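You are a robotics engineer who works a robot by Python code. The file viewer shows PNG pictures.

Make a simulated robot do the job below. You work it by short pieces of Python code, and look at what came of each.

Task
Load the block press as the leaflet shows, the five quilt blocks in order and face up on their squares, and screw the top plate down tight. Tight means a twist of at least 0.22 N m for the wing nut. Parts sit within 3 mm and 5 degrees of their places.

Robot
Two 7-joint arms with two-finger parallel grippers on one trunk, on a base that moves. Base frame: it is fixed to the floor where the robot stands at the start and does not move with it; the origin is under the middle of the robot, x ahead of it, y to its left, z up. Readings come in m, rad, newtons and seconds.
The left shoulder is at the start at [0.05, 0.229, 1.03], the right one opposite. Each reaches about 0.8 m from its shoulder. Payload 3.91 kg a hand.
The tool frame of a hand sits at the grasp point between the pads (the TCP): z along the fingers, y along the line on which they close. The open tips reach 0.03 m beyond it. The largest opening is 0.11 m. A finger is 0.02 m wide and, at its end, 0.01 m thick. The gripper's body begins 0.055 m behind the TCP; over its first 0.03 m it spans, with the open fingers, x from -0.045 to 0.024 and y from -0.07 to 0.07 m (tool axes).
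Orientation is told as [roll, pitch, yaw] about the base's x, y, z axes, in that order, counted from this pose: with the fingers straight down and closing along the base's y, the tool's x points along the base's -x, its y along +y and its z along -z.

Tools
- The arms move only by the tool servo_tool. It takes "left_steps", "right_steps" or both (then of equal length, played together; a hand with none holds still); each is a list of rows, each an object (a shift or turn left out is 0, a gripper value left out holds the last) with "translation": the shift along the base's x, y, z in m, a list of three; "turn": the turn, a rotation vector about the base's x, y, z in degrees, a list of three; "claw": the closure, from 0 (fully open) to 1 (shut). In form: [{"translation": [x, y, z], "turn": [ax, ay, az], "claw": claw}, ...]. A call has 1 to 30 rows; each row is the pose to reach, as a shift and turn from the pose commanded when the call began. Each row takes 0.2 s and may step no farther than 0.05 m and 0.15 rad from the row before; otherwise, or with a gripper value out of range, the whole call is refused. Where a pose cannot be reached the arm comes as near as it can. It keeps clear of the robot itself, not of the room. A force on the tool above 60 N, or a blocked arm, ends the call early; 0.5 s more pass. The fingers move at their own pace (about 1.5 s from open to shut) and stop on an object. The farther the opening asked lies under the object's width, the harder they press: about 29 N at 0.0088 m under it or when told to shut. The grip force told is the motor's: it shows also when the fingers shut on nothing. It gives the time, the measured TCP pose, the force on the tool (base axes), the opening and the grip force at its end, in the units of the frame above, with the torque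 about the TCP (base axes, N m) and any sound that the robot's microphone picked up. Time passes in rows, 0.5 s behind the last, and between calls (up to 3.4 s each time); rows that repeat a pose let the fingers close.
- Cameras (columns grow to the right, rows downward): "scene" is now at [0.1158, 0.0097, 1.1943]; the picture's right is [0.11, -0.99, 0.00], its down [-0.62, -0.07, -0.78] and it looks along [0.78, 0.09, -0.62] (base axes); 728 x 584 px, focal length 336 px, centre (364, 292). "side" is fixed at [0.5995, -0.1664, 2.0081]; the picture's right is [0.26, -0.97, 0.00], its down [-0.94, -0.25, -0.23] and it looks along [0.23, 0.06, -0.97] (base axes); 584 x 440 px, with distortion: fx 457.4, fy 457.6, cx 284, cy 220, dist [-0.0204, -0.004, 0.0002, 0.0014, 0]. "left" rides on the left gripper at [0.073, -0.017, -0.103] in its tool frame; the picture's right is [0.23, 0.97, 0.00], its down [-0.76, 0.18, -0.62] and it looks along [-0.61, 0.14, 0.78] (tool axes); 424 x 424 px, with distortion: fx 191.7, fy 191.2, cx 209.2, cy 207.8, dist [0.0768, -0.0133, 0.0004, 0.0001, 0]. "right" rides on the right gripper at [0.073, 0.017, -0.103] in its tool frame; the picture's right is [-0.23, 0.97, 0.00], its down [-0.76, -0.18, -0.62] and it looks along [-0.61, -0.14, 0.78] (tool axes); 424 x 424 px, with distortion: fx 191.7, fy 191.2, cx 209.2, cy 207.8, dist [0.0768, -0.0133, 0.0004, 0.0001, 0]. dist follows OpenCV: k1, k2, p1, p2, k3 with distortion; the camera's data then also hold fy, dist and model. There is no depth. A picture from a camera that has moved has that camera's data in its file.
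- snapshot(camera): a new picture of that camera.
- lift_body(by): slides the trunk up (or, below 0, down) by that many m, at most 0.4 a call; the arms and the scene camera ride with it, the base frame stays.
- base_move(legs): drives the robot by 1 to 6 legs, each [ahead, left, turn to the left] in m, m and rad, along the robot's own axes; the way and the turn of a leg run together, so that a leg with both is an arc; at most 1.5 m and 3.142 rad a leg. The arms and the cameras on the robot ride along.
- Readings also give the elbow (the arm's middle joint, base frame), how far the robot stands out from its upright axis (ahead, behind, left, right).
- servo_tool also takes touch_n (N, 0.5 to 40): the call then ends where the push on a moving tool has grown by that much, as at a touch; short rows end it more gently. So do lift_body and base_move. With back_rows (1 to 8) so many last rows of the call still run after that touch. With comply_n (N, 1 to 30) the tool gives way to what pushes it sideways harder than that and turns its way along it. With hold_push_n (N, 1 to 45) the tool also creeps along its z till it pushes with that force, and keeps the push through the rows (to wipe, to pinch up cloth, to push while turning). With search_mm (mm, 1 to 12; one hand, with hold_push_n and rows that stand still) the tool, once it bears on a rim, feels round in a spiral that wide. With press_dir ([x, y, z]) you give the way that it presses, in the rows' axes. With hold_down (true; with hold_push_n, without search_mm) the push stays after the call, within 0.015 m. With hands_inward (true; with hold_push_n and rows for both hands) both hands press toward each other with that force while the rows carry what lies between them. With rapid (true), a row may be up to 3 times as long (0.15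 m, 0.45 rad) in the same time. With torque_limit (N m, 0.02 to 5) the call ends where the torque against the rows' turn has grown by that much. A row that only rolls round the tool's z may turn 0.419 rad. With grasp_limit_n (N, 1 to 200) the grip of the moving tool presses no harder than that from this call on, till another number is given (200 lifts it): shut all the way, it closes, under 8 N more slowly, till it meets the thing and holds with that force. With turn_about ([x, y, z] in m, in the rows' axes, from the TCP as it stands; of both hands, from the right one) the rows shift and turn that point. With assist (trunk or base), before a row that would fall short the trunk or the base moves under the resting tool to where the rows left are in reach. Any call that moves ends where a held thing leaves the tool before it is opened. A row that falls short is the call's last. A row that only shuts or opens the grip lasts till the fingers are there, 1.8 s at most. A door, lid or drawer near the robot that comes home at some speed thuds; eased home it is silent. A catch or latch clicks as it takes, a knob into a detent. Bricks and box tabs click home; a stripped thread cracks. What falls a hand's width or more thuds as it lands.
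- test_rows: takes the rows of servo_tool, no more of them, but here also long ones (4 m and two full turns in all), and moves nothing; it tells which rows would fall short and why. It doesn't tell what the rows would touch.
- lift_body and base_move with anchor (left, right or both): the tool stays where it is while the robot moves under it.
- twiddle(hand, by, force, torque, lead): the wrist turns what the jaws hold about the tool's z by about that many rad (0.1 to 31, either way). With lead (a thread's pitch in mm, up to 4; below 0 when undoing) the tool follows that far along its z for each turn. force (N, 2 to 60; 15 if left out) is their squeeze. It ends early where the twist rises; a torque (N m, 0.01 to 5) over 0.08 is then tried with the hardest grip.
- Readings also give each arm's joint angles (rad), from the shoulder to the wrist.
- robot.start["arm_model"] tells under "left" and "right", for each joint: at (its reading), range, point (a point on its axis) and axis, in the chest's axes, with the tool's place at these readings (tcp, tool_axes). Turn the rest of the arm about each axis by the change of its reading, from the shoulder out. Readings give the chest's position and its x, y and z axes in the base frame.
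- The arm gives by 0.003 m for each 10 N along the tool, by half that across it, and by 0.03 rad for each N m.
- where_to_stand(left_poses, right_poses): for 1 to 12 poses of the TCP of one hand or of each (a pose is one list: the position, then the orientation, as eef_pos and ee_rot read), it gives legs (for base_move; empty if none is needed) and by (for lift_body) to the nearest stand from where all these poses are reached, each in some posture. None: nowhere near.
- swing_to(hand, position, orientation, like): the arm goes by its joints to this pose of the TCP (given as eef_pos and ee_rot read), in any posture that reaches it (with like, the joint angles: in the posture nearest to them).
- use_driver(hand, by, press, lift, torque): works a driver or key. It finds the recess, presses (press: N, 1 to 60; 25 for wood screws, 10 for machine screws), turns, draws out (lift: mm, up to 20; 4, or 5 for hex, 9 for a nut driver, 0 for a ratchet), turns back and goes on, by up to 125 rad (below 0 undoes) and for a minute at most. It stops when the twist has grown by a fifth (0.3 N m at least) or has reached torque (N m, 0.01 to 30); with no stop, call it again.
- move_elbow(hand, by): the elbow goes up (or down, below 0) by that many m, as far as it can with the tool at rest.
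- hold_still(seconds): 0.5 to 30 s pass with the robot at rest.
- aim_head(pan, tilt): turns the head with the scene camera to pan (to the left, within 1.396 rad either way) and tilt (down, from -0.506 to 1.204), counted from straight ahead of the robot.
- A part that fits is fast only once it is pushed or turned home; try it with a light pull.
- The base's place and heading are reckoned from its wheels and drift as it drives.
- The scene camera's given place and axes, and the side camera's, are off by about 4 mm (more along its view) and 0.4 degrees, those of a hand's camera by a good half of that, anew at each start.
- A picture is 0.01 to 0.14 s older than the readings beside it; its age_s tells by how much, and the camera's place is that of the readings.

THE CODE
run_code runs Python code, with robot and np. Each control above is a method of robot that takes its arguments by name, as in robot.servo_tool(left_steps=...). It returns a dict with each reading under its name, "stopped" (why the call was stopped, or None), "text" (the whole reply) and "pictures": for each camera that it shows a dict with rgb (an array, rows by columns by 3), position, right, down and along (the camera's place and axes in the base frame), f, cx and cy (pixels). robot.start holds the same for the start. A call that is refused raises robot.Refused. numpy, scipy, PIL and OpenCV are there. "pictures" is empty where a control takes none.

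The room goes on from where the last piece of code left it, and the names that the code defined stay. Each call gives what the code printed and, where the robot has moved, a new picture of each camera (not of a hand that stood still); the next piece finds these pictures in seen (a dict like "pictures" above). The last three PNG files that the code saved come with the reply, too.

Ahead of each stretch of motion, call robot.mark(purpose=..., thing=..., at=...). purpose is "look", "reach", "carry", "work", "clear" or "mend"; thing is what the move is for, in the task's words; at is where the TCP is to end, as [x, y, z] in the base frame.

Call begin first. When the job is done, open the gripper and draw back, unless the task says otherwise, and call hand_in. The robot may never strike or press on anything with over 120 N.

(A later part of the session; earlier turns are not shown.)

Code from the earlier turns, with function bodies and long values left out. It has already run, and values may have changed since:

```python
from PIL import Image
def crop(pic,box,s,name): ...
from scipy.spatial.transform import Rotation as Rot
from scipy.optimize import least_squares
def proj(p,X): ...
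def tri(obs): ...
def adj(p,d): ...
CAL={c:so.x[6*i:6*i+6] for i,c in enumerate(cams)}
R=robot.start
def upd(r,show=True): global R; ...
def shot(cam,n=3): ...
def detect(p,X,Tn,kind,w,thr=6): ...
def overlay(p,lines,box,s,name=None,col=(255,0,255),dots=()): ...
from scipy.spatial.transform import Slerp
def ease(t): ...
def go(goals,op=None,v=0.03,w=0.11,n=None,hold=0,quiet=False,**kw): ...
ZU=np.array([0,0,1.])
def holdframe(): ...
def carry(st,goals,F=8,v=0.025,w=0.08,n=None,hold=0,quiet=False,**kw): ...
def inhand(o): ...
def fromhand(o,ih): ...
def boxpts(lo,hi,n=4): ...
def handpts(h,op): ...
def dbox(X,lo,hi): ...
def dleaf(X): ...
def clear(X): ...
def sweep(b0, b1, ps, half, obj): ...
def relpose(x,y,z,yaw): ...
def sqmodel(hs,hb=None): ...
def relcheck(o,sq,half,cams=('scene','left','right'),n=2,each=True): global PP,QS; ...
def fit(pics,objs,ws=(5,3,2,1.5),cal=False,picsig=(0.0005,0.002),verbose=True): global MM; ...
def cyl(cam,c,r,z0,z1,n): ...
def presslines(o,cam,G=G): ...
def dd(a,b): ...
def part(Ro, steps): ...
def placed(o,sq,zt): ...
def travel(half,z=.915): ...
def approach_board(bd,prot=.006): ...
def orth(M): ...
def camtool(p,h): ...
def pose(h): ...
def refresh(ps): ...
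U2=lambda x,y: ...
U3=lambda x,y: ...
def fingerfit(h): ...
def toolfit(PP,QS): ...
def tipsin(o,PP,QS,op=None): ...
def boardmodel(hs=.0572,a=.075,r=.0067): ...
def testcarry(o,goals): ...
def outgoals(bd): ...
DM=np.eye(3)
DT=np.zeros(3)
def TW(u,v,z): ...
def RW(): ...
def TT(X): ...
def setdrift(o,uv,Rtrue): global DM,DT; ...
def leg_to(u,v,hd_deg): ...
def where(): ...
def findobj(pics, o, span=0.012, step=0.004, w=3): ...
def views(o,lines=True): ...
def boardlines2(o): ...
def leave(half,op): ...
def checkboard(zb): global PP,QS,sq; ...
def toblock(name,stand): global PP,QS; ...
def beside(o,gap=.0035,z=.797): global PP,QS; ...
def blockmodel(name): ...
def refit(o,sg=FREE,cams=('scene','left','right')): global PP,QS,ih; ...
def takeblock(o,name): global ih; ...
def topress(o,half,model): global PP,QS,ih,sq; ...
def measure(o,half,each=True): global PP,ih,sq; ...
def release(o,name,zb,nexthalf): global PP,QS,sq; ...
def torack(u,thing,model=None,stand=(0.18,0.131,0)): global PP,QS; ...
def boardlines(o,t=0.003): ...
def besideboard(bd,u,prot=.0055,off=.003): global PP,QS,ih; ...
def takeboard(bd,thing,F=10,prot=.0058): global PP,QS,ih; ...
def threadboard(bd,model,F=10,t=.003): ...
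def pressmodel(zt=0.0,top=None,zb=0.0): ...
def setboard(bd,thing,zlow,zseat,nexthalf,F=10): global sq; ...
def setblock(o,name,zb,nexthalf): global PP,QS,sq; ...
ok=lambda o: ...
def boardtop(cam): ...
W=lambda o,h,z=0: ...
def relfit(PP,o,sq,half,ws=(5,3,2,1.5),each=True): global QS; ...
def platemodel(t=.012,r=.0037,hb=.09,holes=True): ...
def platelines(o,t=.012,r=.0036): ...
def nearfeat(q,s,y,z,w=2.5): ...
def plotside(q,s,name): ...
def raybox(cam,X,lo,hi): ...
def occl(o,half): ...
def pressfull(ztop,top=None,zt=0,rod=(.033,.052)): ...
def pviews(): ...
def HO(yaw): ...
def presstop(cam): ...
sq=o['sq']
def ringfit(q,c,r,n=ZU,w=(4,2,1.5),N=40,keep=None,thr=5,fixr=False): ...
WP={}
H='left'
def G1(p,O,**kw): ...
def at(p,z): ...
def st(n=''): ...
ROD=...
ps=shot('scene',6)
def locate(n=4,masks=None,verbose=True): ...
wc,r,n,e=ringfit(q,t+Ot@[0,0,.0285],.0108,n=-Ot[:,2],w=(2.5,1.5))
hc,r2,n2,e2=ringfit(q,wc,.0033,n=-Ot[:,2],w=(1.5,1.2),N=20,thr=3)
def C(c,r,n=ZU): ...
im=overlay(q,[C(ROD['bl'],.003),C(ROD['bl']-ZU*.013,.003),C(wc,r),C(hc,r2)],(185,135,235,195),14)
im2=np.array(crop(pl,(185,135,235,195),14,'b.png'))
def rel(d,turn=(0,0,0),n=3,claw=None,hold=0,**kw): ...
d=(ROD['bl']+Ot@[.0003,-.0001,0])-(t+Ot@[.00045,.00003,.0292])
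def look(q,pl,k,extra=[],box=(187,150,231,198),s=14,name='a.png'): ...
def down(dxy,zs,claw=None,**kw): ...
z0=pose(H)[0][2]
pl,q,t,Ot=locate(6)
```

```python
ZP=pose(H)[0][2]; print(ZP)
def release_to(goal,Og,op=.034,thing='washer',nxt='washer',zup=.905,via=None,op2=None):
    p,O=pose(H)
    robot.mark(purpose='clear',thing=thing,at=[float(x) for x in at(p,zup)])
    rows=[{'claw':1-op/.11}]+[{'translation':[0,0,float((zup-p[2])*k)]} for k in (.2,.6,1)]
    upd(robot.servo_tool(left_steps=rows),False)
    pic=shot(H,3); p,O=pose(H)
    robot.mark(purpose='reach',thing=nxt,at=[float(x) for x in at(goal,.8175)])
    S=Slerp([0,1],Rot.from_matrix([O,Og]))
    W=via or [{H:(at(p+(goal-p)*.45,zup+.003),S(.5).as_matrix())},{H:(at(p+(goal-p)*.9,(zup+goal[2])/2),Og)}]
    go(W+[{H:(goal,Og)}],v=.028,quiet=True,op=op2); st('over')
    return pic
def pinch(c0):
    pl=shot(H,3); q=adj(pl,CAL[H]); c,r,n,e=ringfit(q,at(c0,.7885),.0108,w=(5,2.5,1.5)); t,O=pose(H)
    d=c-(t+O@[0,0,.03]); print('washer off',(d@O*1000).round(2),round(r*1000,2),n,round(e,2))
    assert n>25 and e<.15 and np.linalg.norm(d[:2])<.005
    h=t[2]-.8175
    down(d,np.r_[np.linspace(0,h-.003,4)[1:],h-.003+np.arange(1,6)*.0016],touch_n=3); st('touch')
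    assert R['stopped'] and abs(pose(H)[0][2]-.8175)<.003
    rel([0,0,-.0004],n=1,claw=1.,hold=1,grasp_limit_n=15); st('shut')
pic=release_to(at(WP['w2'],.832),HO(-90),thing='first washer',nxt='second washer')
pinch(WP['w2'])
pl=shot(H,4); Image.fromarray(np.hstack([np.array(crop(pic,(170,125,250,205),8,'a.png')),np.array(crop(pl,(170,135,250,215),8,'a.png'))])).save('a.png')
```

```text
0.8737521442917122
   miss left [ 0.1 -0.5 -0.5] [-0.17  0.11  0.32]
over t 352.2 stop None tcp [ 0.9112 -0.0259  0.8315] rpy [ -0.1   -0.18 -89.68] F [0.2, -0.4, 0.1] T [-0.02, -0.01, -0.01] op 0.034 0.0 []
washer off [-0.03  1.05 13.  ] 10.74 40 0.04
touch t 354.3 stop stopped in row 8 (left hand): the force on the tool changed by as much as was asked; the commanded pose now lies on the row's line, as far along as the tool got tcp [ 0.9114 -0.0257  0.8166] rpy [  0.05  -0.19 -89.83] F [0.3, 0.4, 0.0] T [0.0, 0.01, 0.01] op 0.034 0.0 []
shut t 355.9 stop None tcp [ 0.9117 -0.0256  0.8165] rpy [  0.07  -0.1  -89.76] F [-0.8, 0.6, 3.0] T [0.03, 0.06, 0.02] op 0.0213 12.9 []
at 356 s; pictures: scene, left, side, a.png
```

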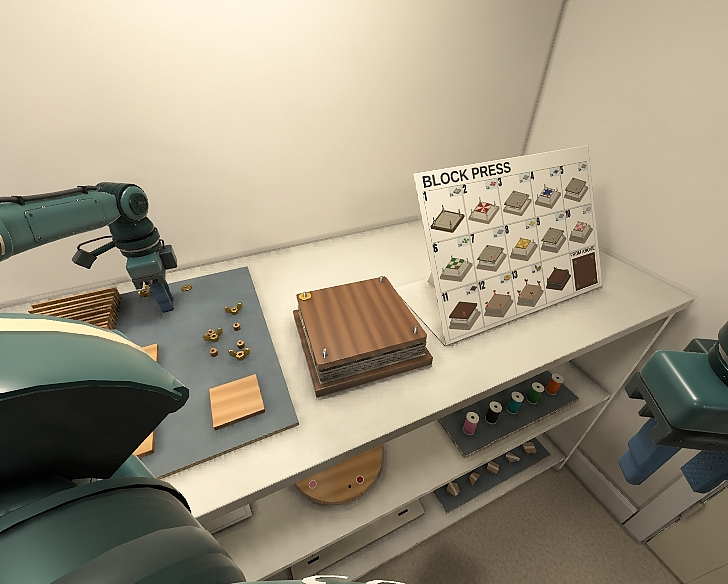

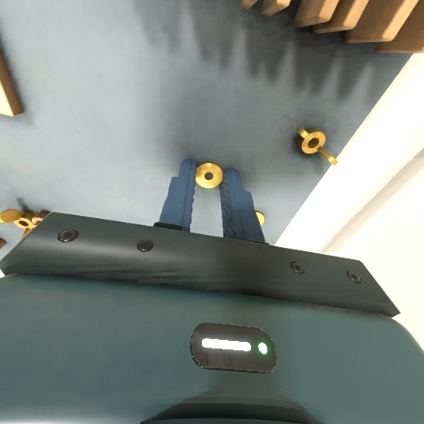

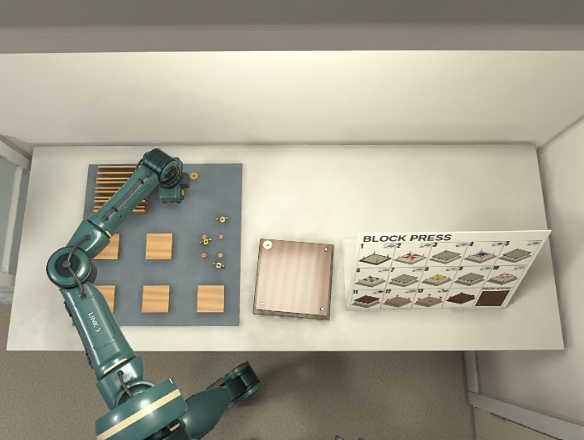

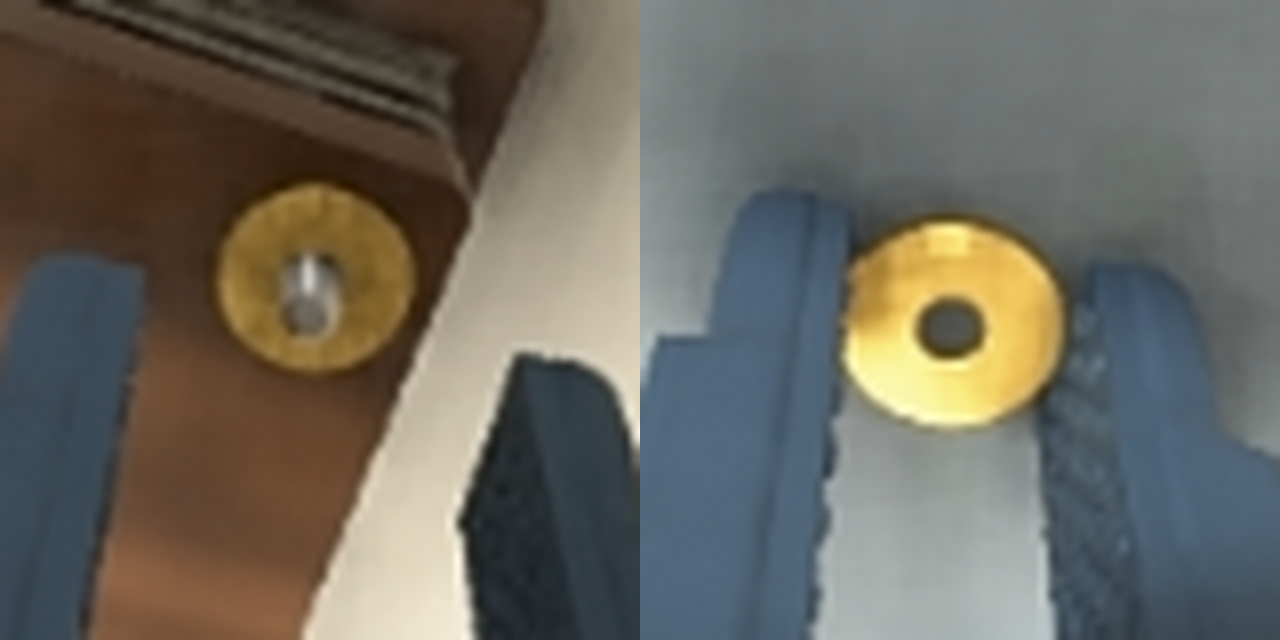

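```python
def carry_to(k,Og,thing,z=.917,off=(0,0,0),zend=.8735):
    p,O=pose(H); tg=ROD[k]+RW()@np.array(off); S=Slerp([0,1],Rot.from_matrix([O,Og])); L=np.linalg.norm((tg-p)[:2])
    robot.mark(purpose='carry',thing=thing,at=[float(x) for x in at(ROD[k],zend)])
    go([{H:(at(p,p[2]+.022),O)},{H:(at(p+(tg-p)*min(.3,.06/L),.895),S(.2).as_matrix())},{H:(at(p+(tg-p)*.7,z+.005),S(.85).as_matrix())},{H:(at(tg,z),Og)}],v=.024,quiet=True); st('hover')
def aimwasher(k):
    pl,q,t,Ot=locate(6)
    wc,r,n,e=ringfit(q,t+Ot@[0,0,.0292],.011,n=-Ot[:,2],w=(2.5,1.5),fixr=True); hc,r2,n2,e2=ringfit(q,wc,.0032,n=-Ot[:,2],w=(1.5,1.2),N=20,thr=3)
    print('washer',((wc-t)@Ot*1000).round(2),n,round(e,2),'hole',((hc-t)@Ot*1000).round(2),round(r2*1000,2),n2,round(e2,2),'rod',((ROD[k]-t)@Ot*1000).round(2))
    look(q,pl,k,[C(wc,.011),C(hc,r2)],box=(185,135,235,195))
    return pl,q,t,Ot,wc,hc
carry_to('fr',HO(-90),'second washer to front right post')
pl,q,t,Ot,wc,hc=aimwasher('fr')
```

```text
miss left [0.1 0.1 0.3] [-0.01 -0.16 -0.23]
hover t 362.2 stop None tcp [ 0.5873 -0.4086  0.9173] rpy [  0.16   0.01 -90.23] F [-0.7, 0.4, -0.1] T [-0.02, -0.02, 0.01] op 0.0213 13.4 []
  fit: l/sq:65@0.11
   tool by picture - by reading [-1.48 -0.46  0.5 ] [-0.04  0.05  0.03]
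washer [ 0.67 -0.06 29.2 ] 26 0.21 hole [ 1.08  0.12 29.2 ] 3.01 20 0.12 rod [ 0.36  1.25 64.82]
at 362 s; pictures: scene, left, side, a.png
```

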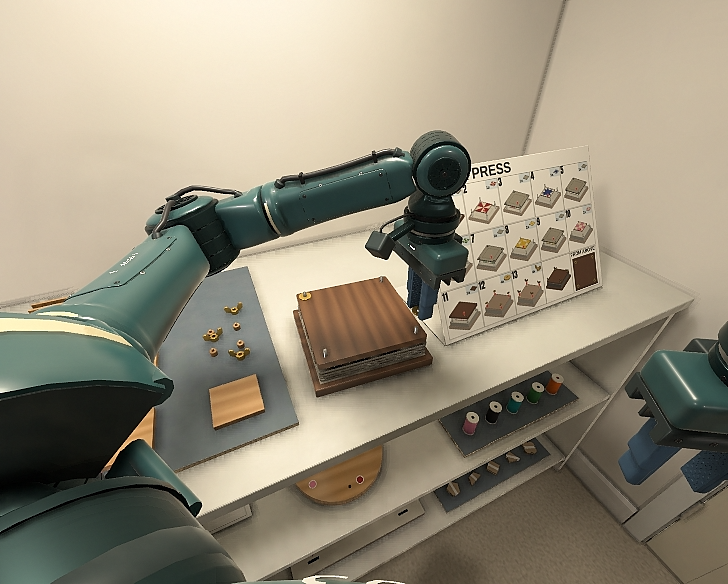

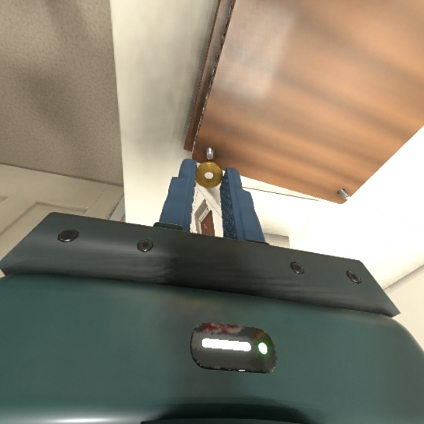

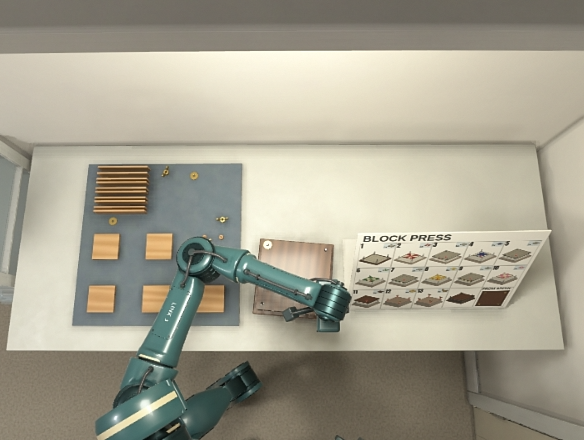

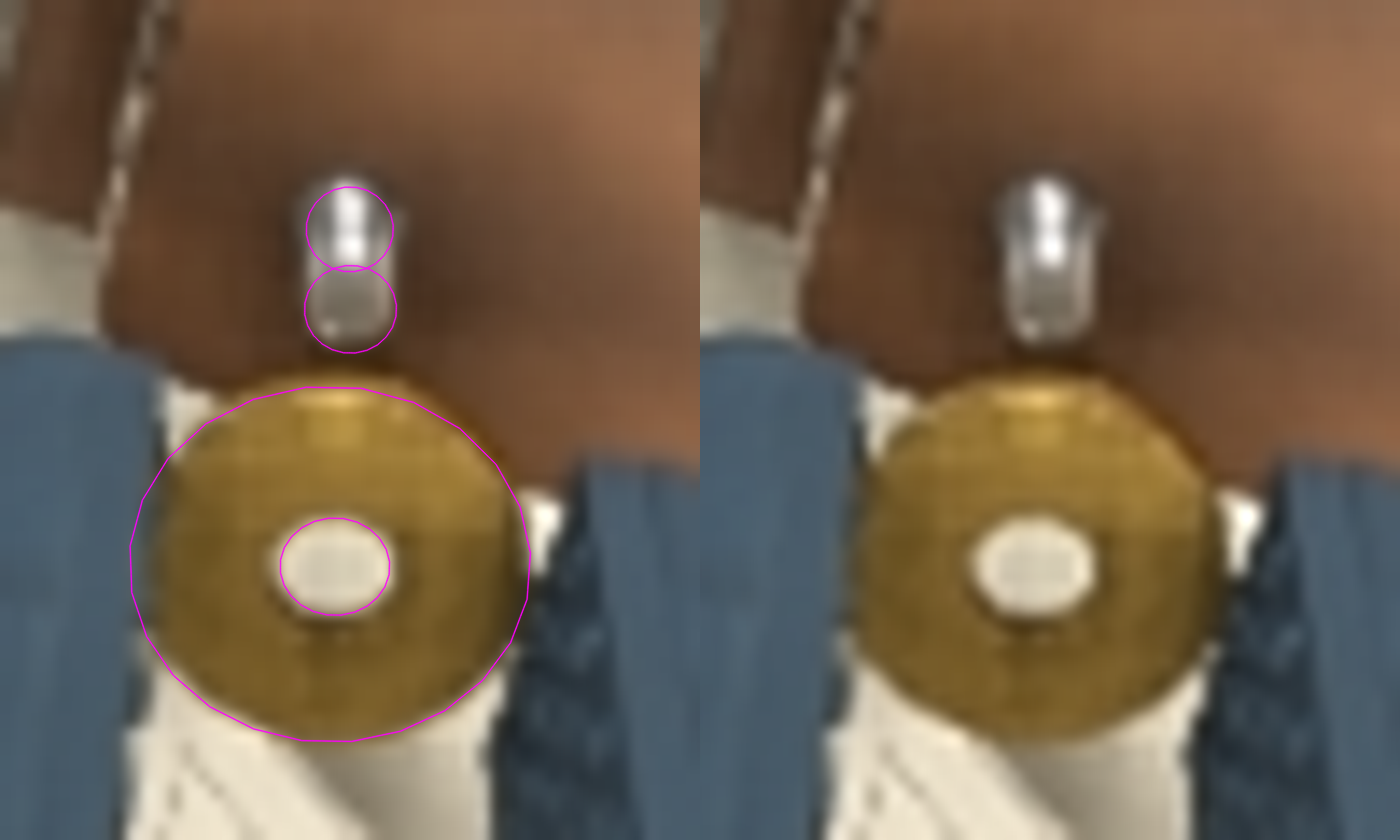

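```python
def lowerwasher(k,dtool):
    t,Ot=pose(H); h=t[2]-ZP; d=Ot@np.array([dtool[0],dtool[1],0])/1000
    zs=np.r_[np.linspace(0,h-.0155,7)[1:],h-.0155+np.arange(1,6)*.0014,h-.0085+np.arange(1,7)*.0021]
    rows=[dict(translation=[float(d[0]*min(1,(i+1)/4)),float(d[1]*min(1,(i+1)/4)),-float(z)]) for i,z in enumerate(zs)]
    upd(robot.servo_tool(left_steps=rows,touch_n=2),False); st('down'); print('above plate',round((pose(H)[0][2]-ZP)*1000,1))
    pl,q,t,Ot=locate(6); print('rod in tool',((ROD[k]-t)@Ot*1000).round(2)); look(q,pl,k)
lowerwasher('fr',(0.9,0.6))
```

```text
down t 366.1 stop stopped in row 17 (left hand): the force on the tool changed by as much as was asked; the commanded pose now lies on the row's line, as far along as the tool got tcp [ 0.5866 -0.4089  0.8741] rpy [  0.21  -0.01 -90.21] F [0.7, 0.1, 0.4] T [-0.01, 0.0, 0.03] op 0.0213 13.6 []
above plate 0.3
  fit: l/sq:41@0.10
   tool by picture - by reading [ 0.4   0.16 -1.29] [ 0.02  0.01 -0.01]
rod in tool [-0.05  0.16 19.75]
at 366 s; pictures: scene, left, side, a.png
```

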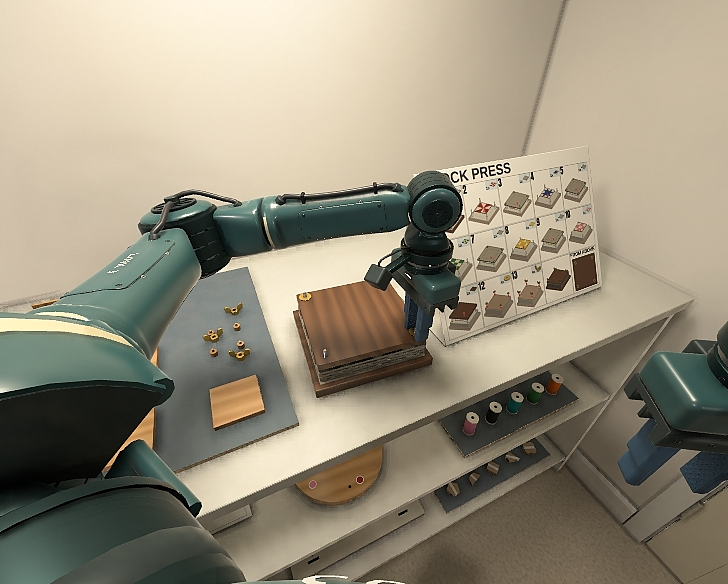

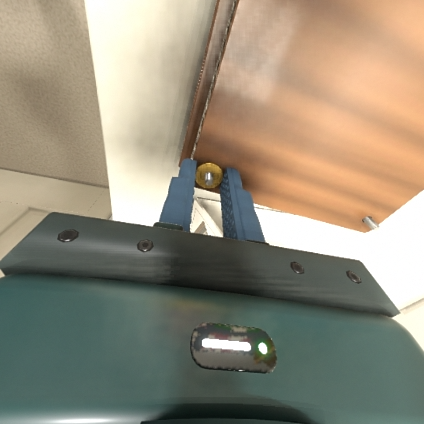

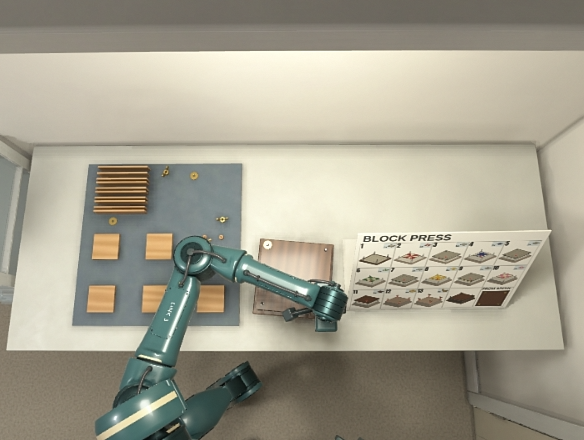

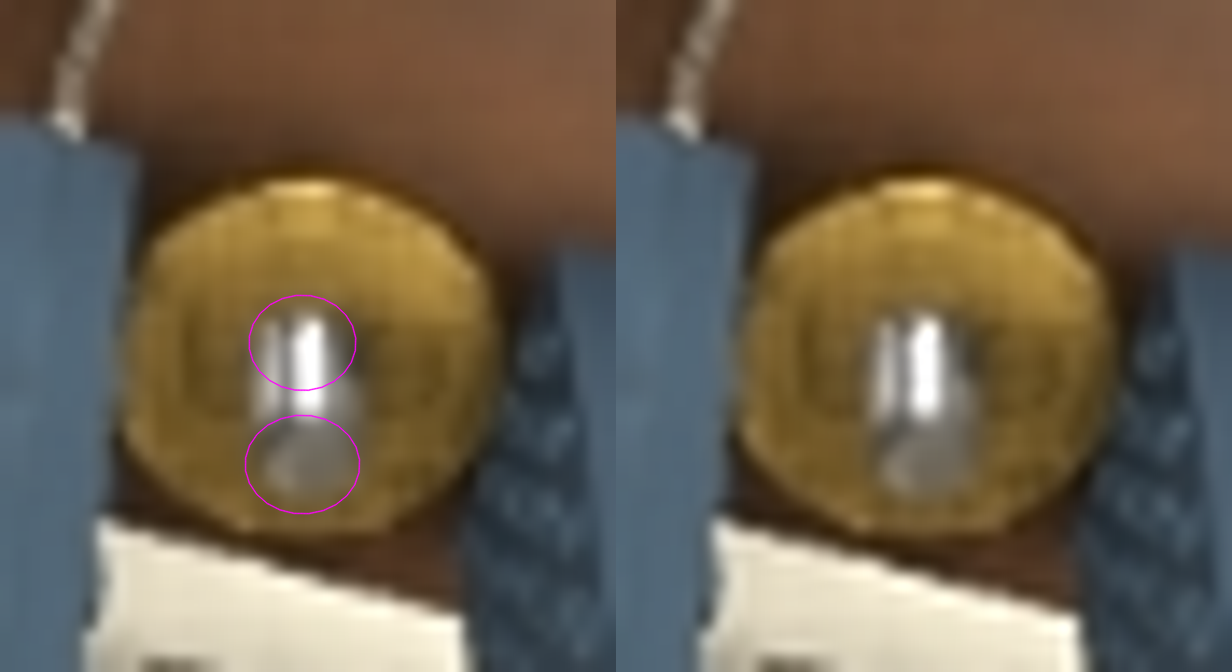

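```python
ps=shot('scene',6); qs=adj(ps,CAL['scene'])
def boxl(t,O,lo,hi):
    P=lambda i,j,k:t+O@np.array([(lo,hi)[i][0],(lo,hi)[j][1],(lo,hi)[k][2]])
    return [[P(0,0,k),P(1,0,k),P(1,1,k),P(0,1,k),P(0,0,k)] for k in (0,1)]+[[P(i,j,0),P(i,j,1)] for i in (0,1) for j in (0,1)]
def handl(h):
    t,O=pose(h); L=boxl(t,O,(-.026,-.057,-.105),(.026,.057,-.055))+boxl(t,O,(-.045,-.02,-.1),(-.026,.02,-.06))
    for z in (-.11,-.14): L.append(C(t+O@[0,0,z],.04,O[:,2]))
    L.append(C(t+O@[0,0,-.19],.005,O[:,2])); return L
a=overlay(qs,handl('left'),(350,160,490,345),5); b=np.array(crop(ps,(350,160,490,345),5,'a.png')); Image.fromarray(np.hstack([a,b])).save('a.png')
a=overlay(qs,handl('right'),(600,320,728,500),5); b=np.array(crop(ps,(600,320,728,500),5,'b.png')); Image.fromarray(np.hstack([a,b])).save('b.png')
pd=shot('side',6); crop(pd,(270,220,380,345),8,'c.png')
```

```text
at 366 s; pictures: a.png, b.png, c.png
```

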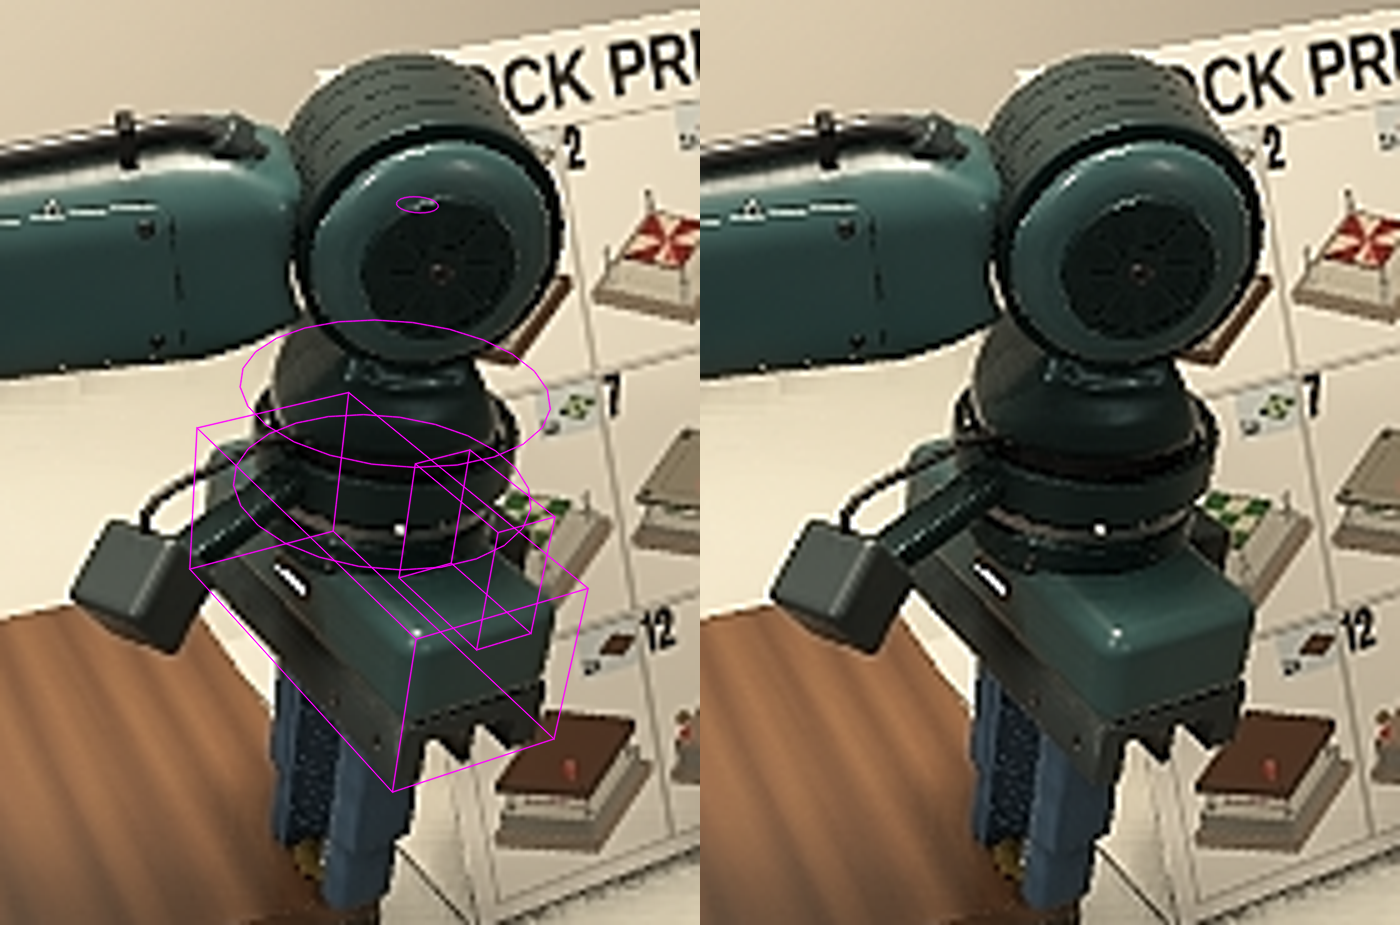

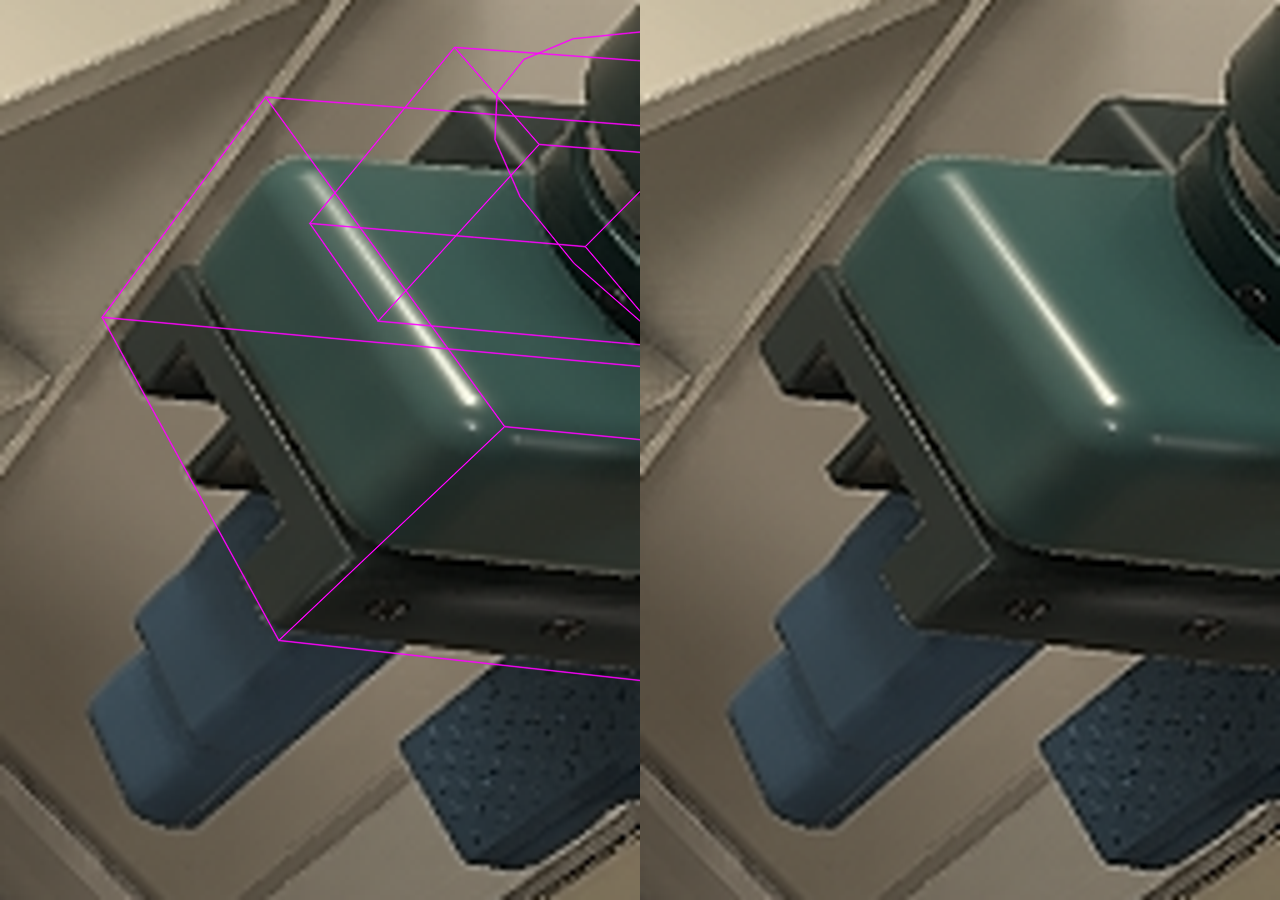

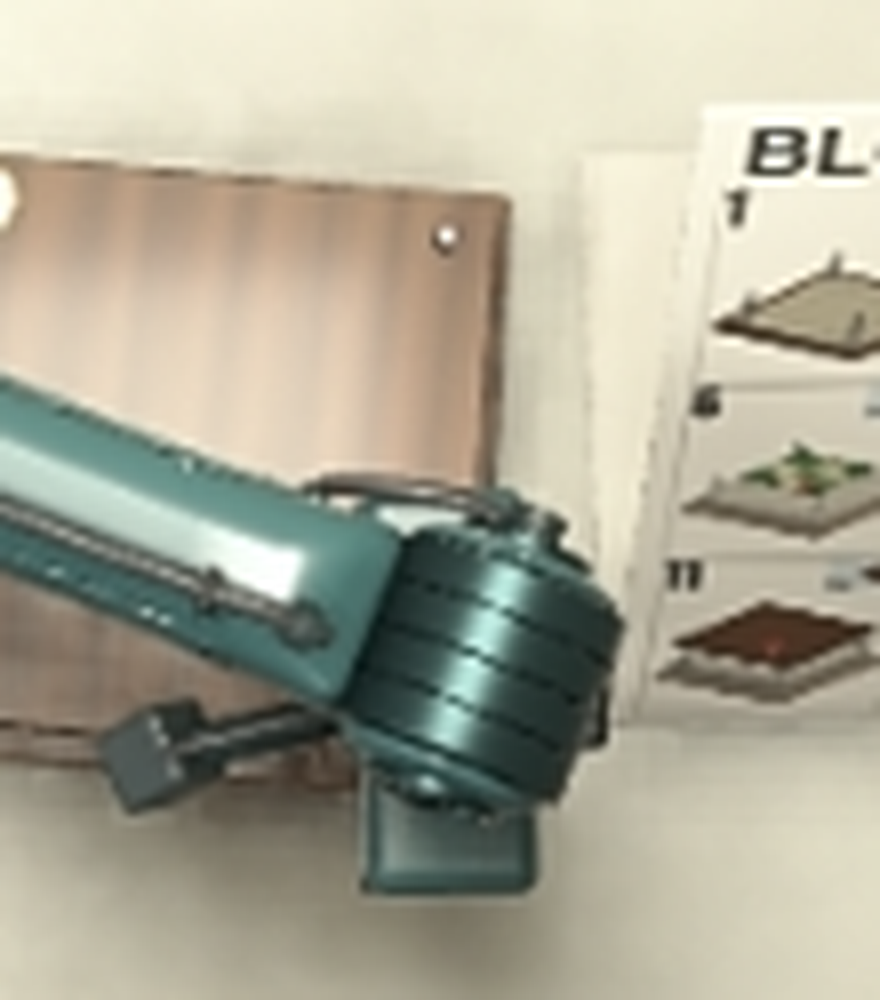

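```python
# side camera is in the true frame: express it in the drifted frame, then let it float against the press
pd2=dict(pd); pd2['position']=DM@pd['position']+DT
for k in ('right','down','along'): pd2[k]=DM@pd[k]
ob=dict(sq,sig=np.array([1e-5]*6))
pd2['hands']=pd['hands']
o,_,Q=fit([pd2],{'sq':ob},picsig=(.002,.002),ws=(3,2,1.5)); qd=Q[0]
print('rod br in side',proj(qd,ROD['br']),' seen',(270+446/8-.5,220+236/8-.5))
for nm,a,b in (('top',(357.5,232.5),(412.6,171.8)),('bottom',(345.9,310.1),(446.4,344.6))):
    X,e=tri([(qd,a),(qs,b)]); print(nm,TT(X).round(4),e)
    globals()['LF'+nm]=TT(X)
b=TT(ROD['br'])
for z in (.93,.95,.96,.97,.98,.99,1.0,1.02,1.04):
    P=LFbottom+(LFtop-LFbottom)*(z-LFbottom[2])/(LFtop[2]-LFbottom[2]); print(z,(P-b)[:2].round(4),np.linalg.norm((P-b)[:2]).round(4))
```

```text
fit: s/sq:128@0.24
rod br in side [325.5612 248.3589]  seen (325.25, 249.0)
top [ 0.7371 -0.4741  1.0462] [array([-0.1, -0. ]), array([0.1, 0. ])]
bottom [ 0.5846 -0.4778  0.7851] [array([-0.2, -0.1]), array([0.3, 0. ])]
0.93 [-0.0674 -0.0531] 0.0858
0.95 [-0.0557 -0.0529] 0.0768
0.96 [-0.0498 -0.0527] 0.0726
0.97 [-0.044  -0.0526] 0.0686
0.98 [-0.0382 -0.0524] 0.0649
0.99 [-0.0323 -0.0523] 0.0615
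1.0 [-0.0265 -0.0522] 0.0585
1.02 [-0.0148 -0.0519] 0.0539
1.04 [-0.0031 -0.0516] 0.0517
at 366 s; pictures: none, as the robot has not moved
```

```python
la=np.array([LFbottom[0],0,LFbottom[2]]); lb=np.array([LFtop[0],0,LFtop[2]])
pic=release_to(at(WP['w1'],.832),HO(-85),thing='second washer',nxt='third washer')
pinch(WP['w1'])
pl=shot(H,4); Image.fromarray(np.hstack([np.array(crop(pic,(170,125,250,205),8,'a.png')),np.array(crop(pl,(170,135,250,215),8,'a.png'))])).save('a.png')
```

```text
miss left [-0.4 -0.9 -0.8] [0.16 0.09 0.07]
over t 372.9 stop None tcp [ 0.9604 -0.063   0.8312] rpy [ -0.09   0.16 -84.93] F [-0.3, -0.3, 0.7] T [-0.01, 0.02, 0.01] op 0.0343 0.1 []
washer off [ 1.09  1.19 12.68] 10.79 40 0.03
touch t 375.1 stop stopped in row 8 (left hand): the force on the tool changed by as much as was asked; the commanded pose now lies on the row's line, as far along as the tool got tcp [ 0.9619 -0.0617  0.818 ] rpy [ -0.11   0.29 -84.87] F [0.3, 0.7, -0.2] T [0.02, -0.02, 0.02] op 0.0343 0.0 []
shut t 376.3 stop None tcp [ 0.9608 -0.0619  0.8168] rpy [ -0.04   0.06 -84.9 ] F [1.7, 0.3, 2.6] T [0.0, 0.03, -0.02] op 0.02 14.4 []
at 376 s; pictures: scene, left, side, a.png
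```

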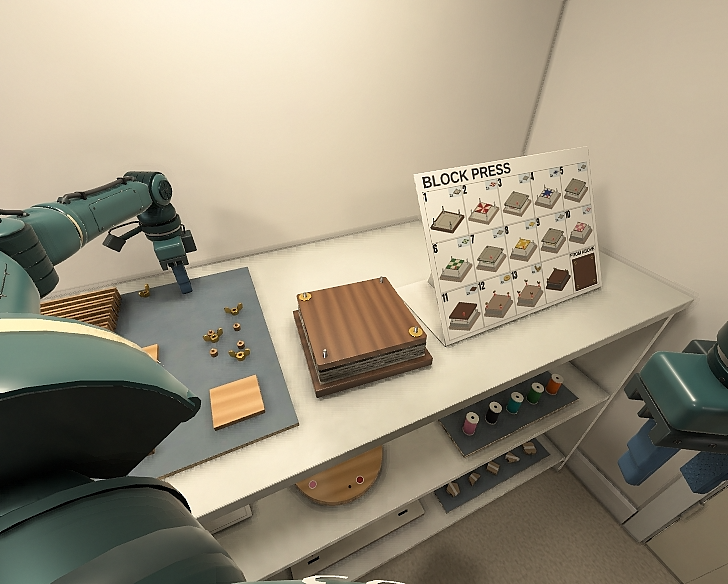

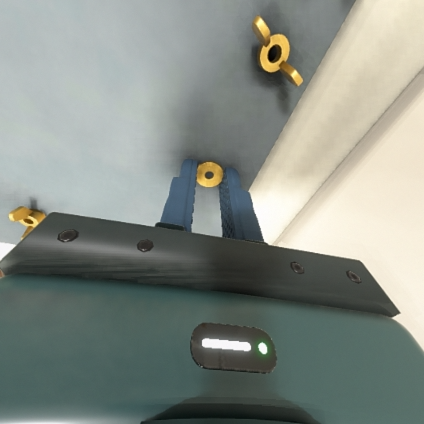

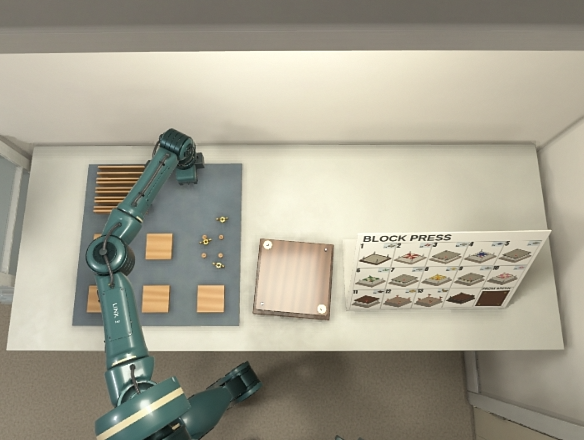

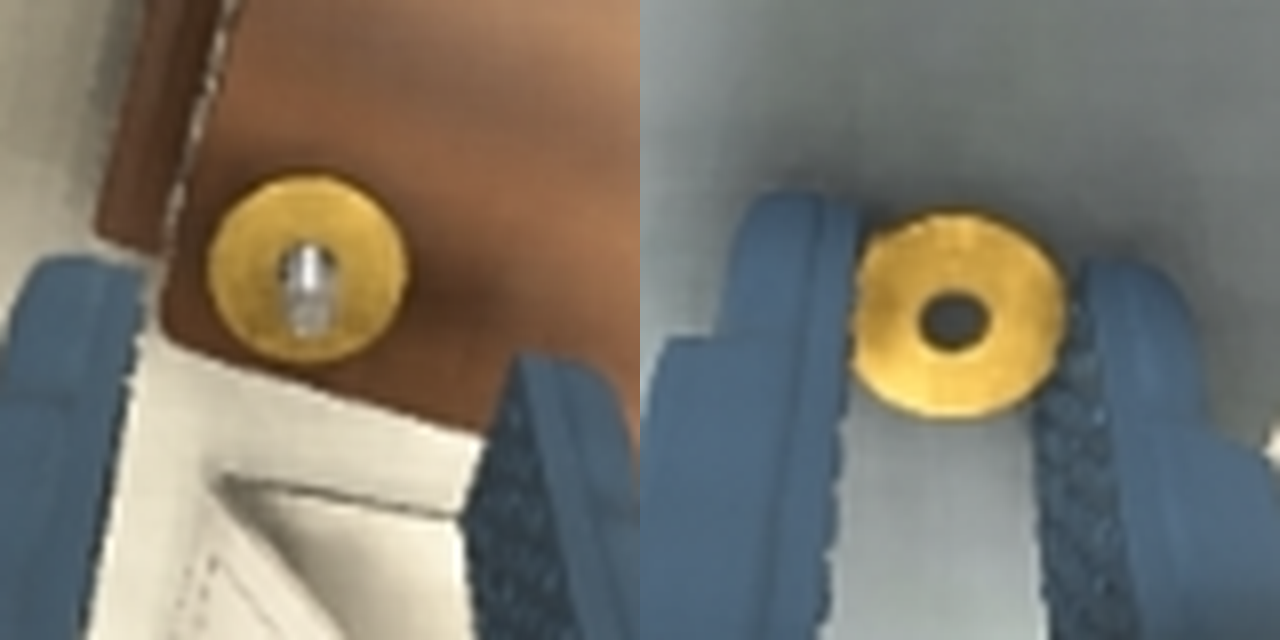

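```python
def ring5(q,t,O,r=.0108,N=60,w=2.):
    a=np.arange(N)*2*np.pi/N; x=np.array([0.0008,0,.029,0,0])
    def pts(x):
        M=O@Rot.from_rotvec([x[3],x[4],0]).as_matrix(); return t+O@x[:3]+r*(np.c_[np.cos(a),np.sin(a),0*a]@M.T), np.c_[-np.sin(a),np.cos(a),0*a]@M.T
    for ww in (3,2,1.5):
        X,Tn=pts(x); idx,uv,nn=detect(dict(q,hands={}),X,Tn,np.zeros(N,int),ww,5)
        k=np.sin(a[idx])>-.9; idx,uv,nn=idx[k],uv[k],nn[k]
        x=least_squares(lambda x:((proj(q,pts(x)[0][idx])-uv)*nn).sum(1),x,loss='cauchy',f_scale=.2,x_scale=[1e-3]*3+[.05]*2).x
    print('centre',(x[:3]*1000).round(2),'tilt',np.degrees(x[3:]).round(1),len(idx)); return x,pts(x)[0]
pl=shot(H,8); q=adj(pl,CAL[H]); t,O=pose(H); x,X=ring5(q,t,O)
a=overlay(q,[X],(185,152,233,198),14); b=np.array(crop(pl,(185,152,233,198),14,'a.png')); Image.fromarray(np.hstack([a,b])).save('a.png')
crop(pl,(240,5,315,100),9,'b.png'); N1PIC=(pl,q)
```

```text
centre [ 1.16  0.22 29.56] tilt [ 0.9 -0.1] 50
at 376 s; pictures: a.png, b.png
```

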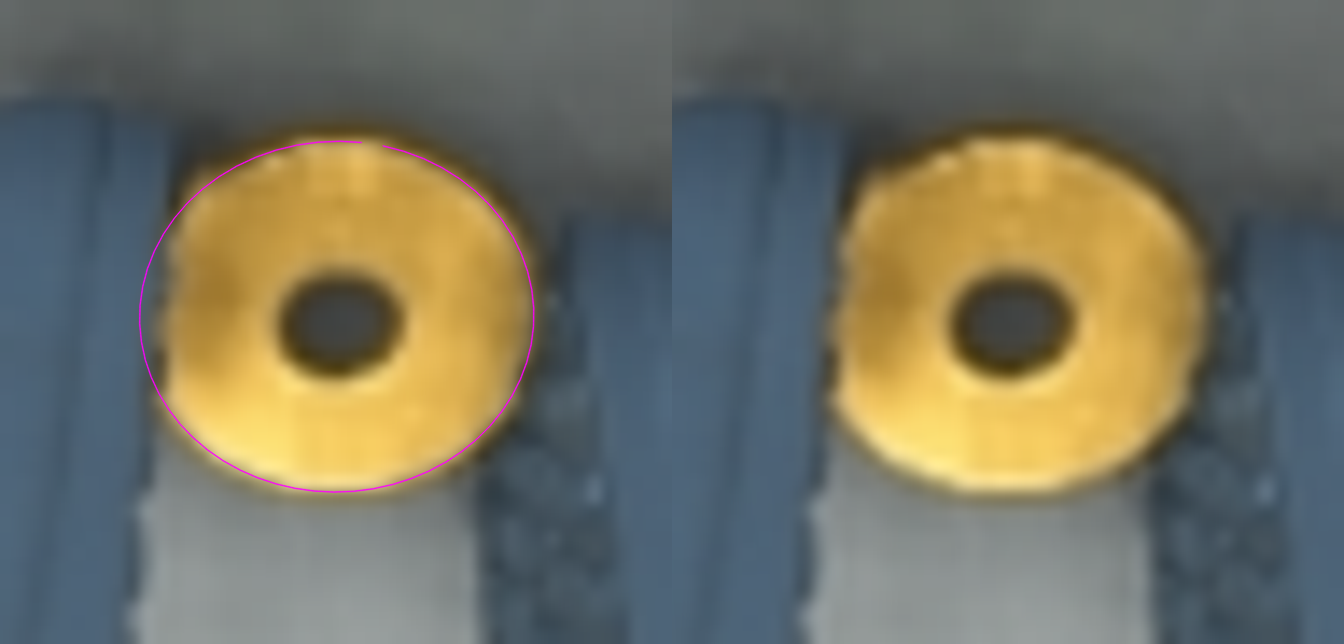

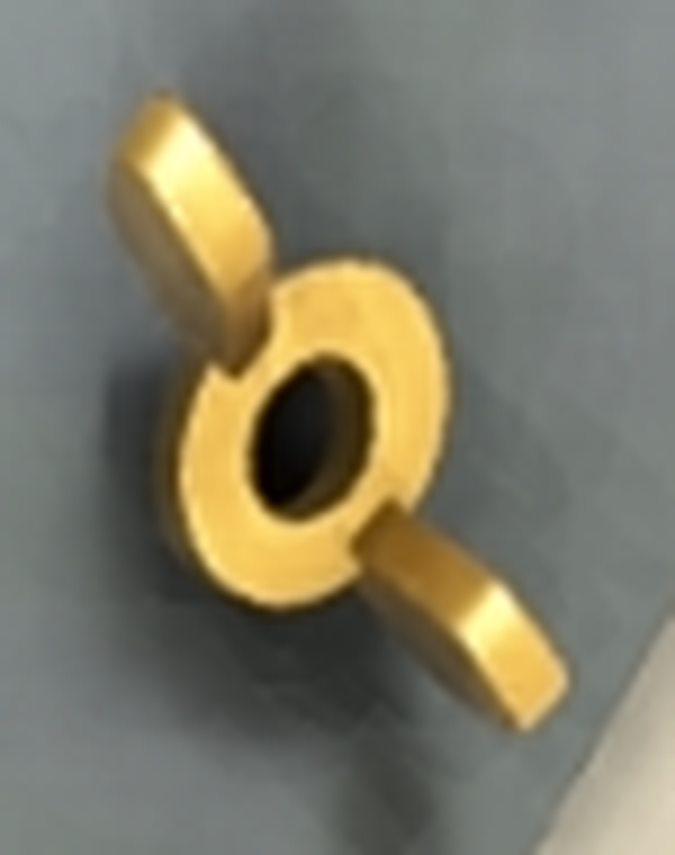

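```python
carry_to('br',HO(-78),'third washer to back right post',z=.915,off=(0.001,.001,0))
pl,q,t,Ot,wc,hc=aimwasher('br')
t0,O0=pose(H); q0=adj(pl,CAL[H])
ps=shot('scene',3); crop(ps,(330,120,450,310),5,'b.png')
```

```text
miss left [ 0.  -0.  -1.5] [-0.23  0.05 -0.35]
hover t 381.9 stop None tcp [ 0.7376 -0.4216  0.9135] rpy [ -0.08  -0.22 -78.35] F [0.3, 0.2, 0.8] T [0.02, 0.01, -0.01] op 0.02 14.0 []
  fit: l/sq:51@0.13
   tool by picture - by reading [-0.34 -0.7   0.38] [-0.03  0.02  0.09]
washer [ 1.69  0.15 29.2 ] 21 0.21 hole [ 1.82  0.02 29.2 ] 2.96 19 0.1 rod [ 0.12 -0.61 60.41]
at 382 s; pictures: scene, left, side, a.png, b.png
```

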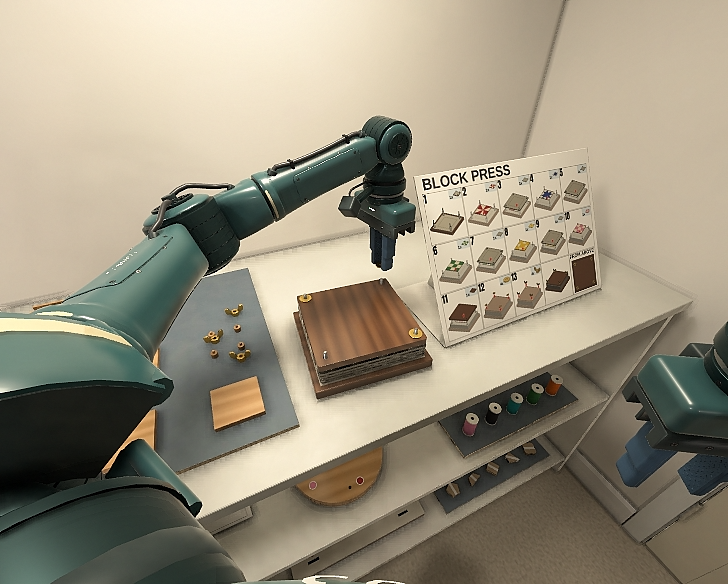

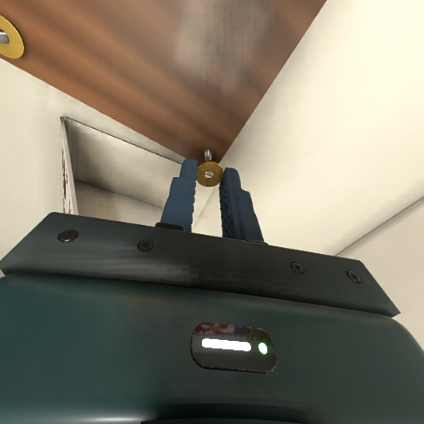

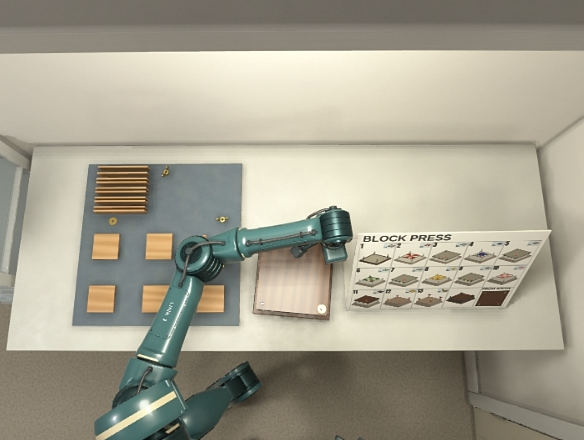

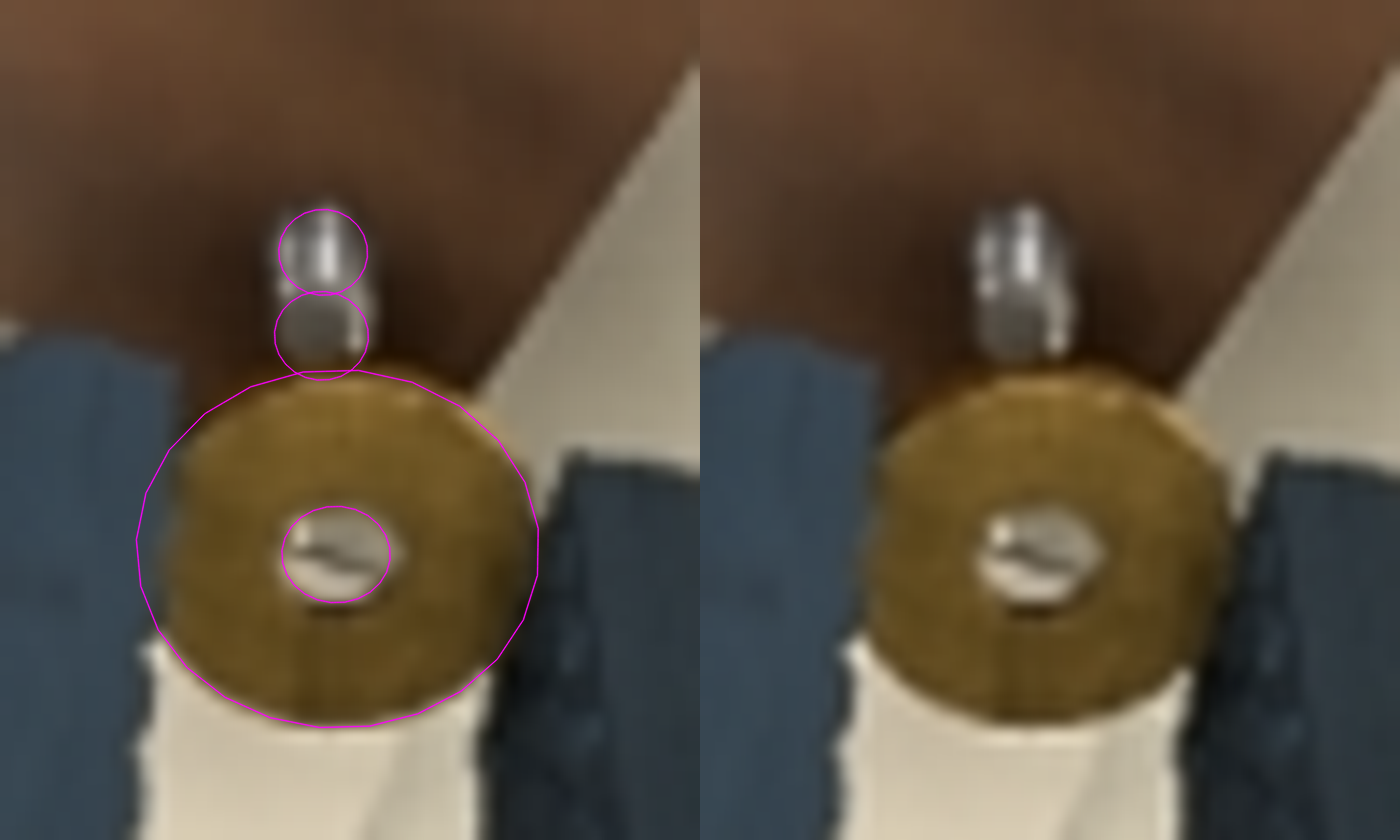

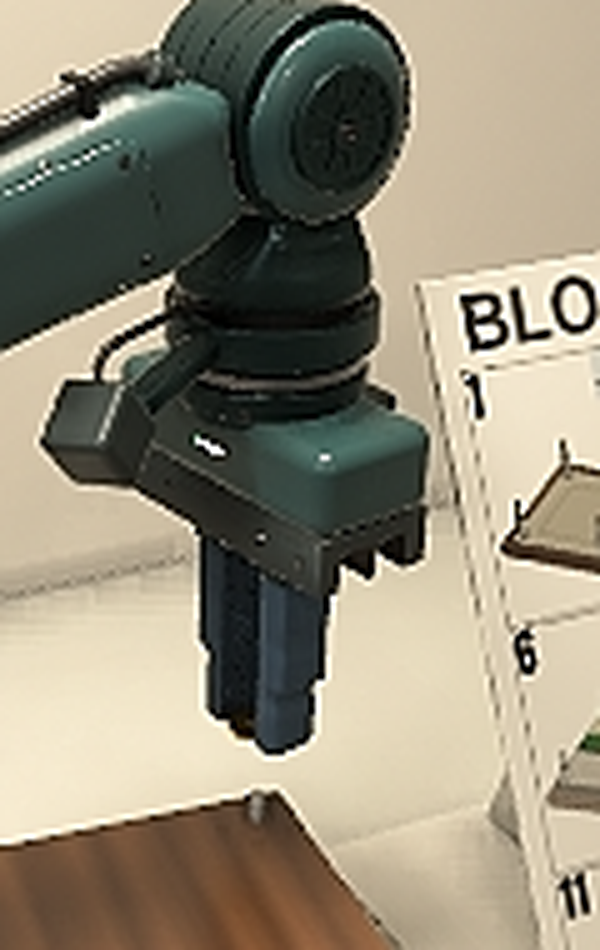

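```python
lowerwasher('br',(-0.4,-0.6))
```

```text
down t 384.9 stop stopped in row 13 (left hand): the force on the tool changed by as much as was asked; the commanded pose now lies on the row's line, as far along as the tool got tcp [ 0.7379 -0.4219  0.8835] rpy [ -0.11  -0.19 -78.26] F [0.4, -0.2, 0.3] T [0.01, 0.0, -0.04] op 0.02 14.1 []
above plate 9.8
  fit: l/sq:25@0.11
   tool by picture - by reading [-0.78 -0.8   0.24] [-0.03  0.03  0.08]
rod in tool [ 0.28 -0.43 30.3 ]
at 385 s; pictures: scene, left, side, a.png
```

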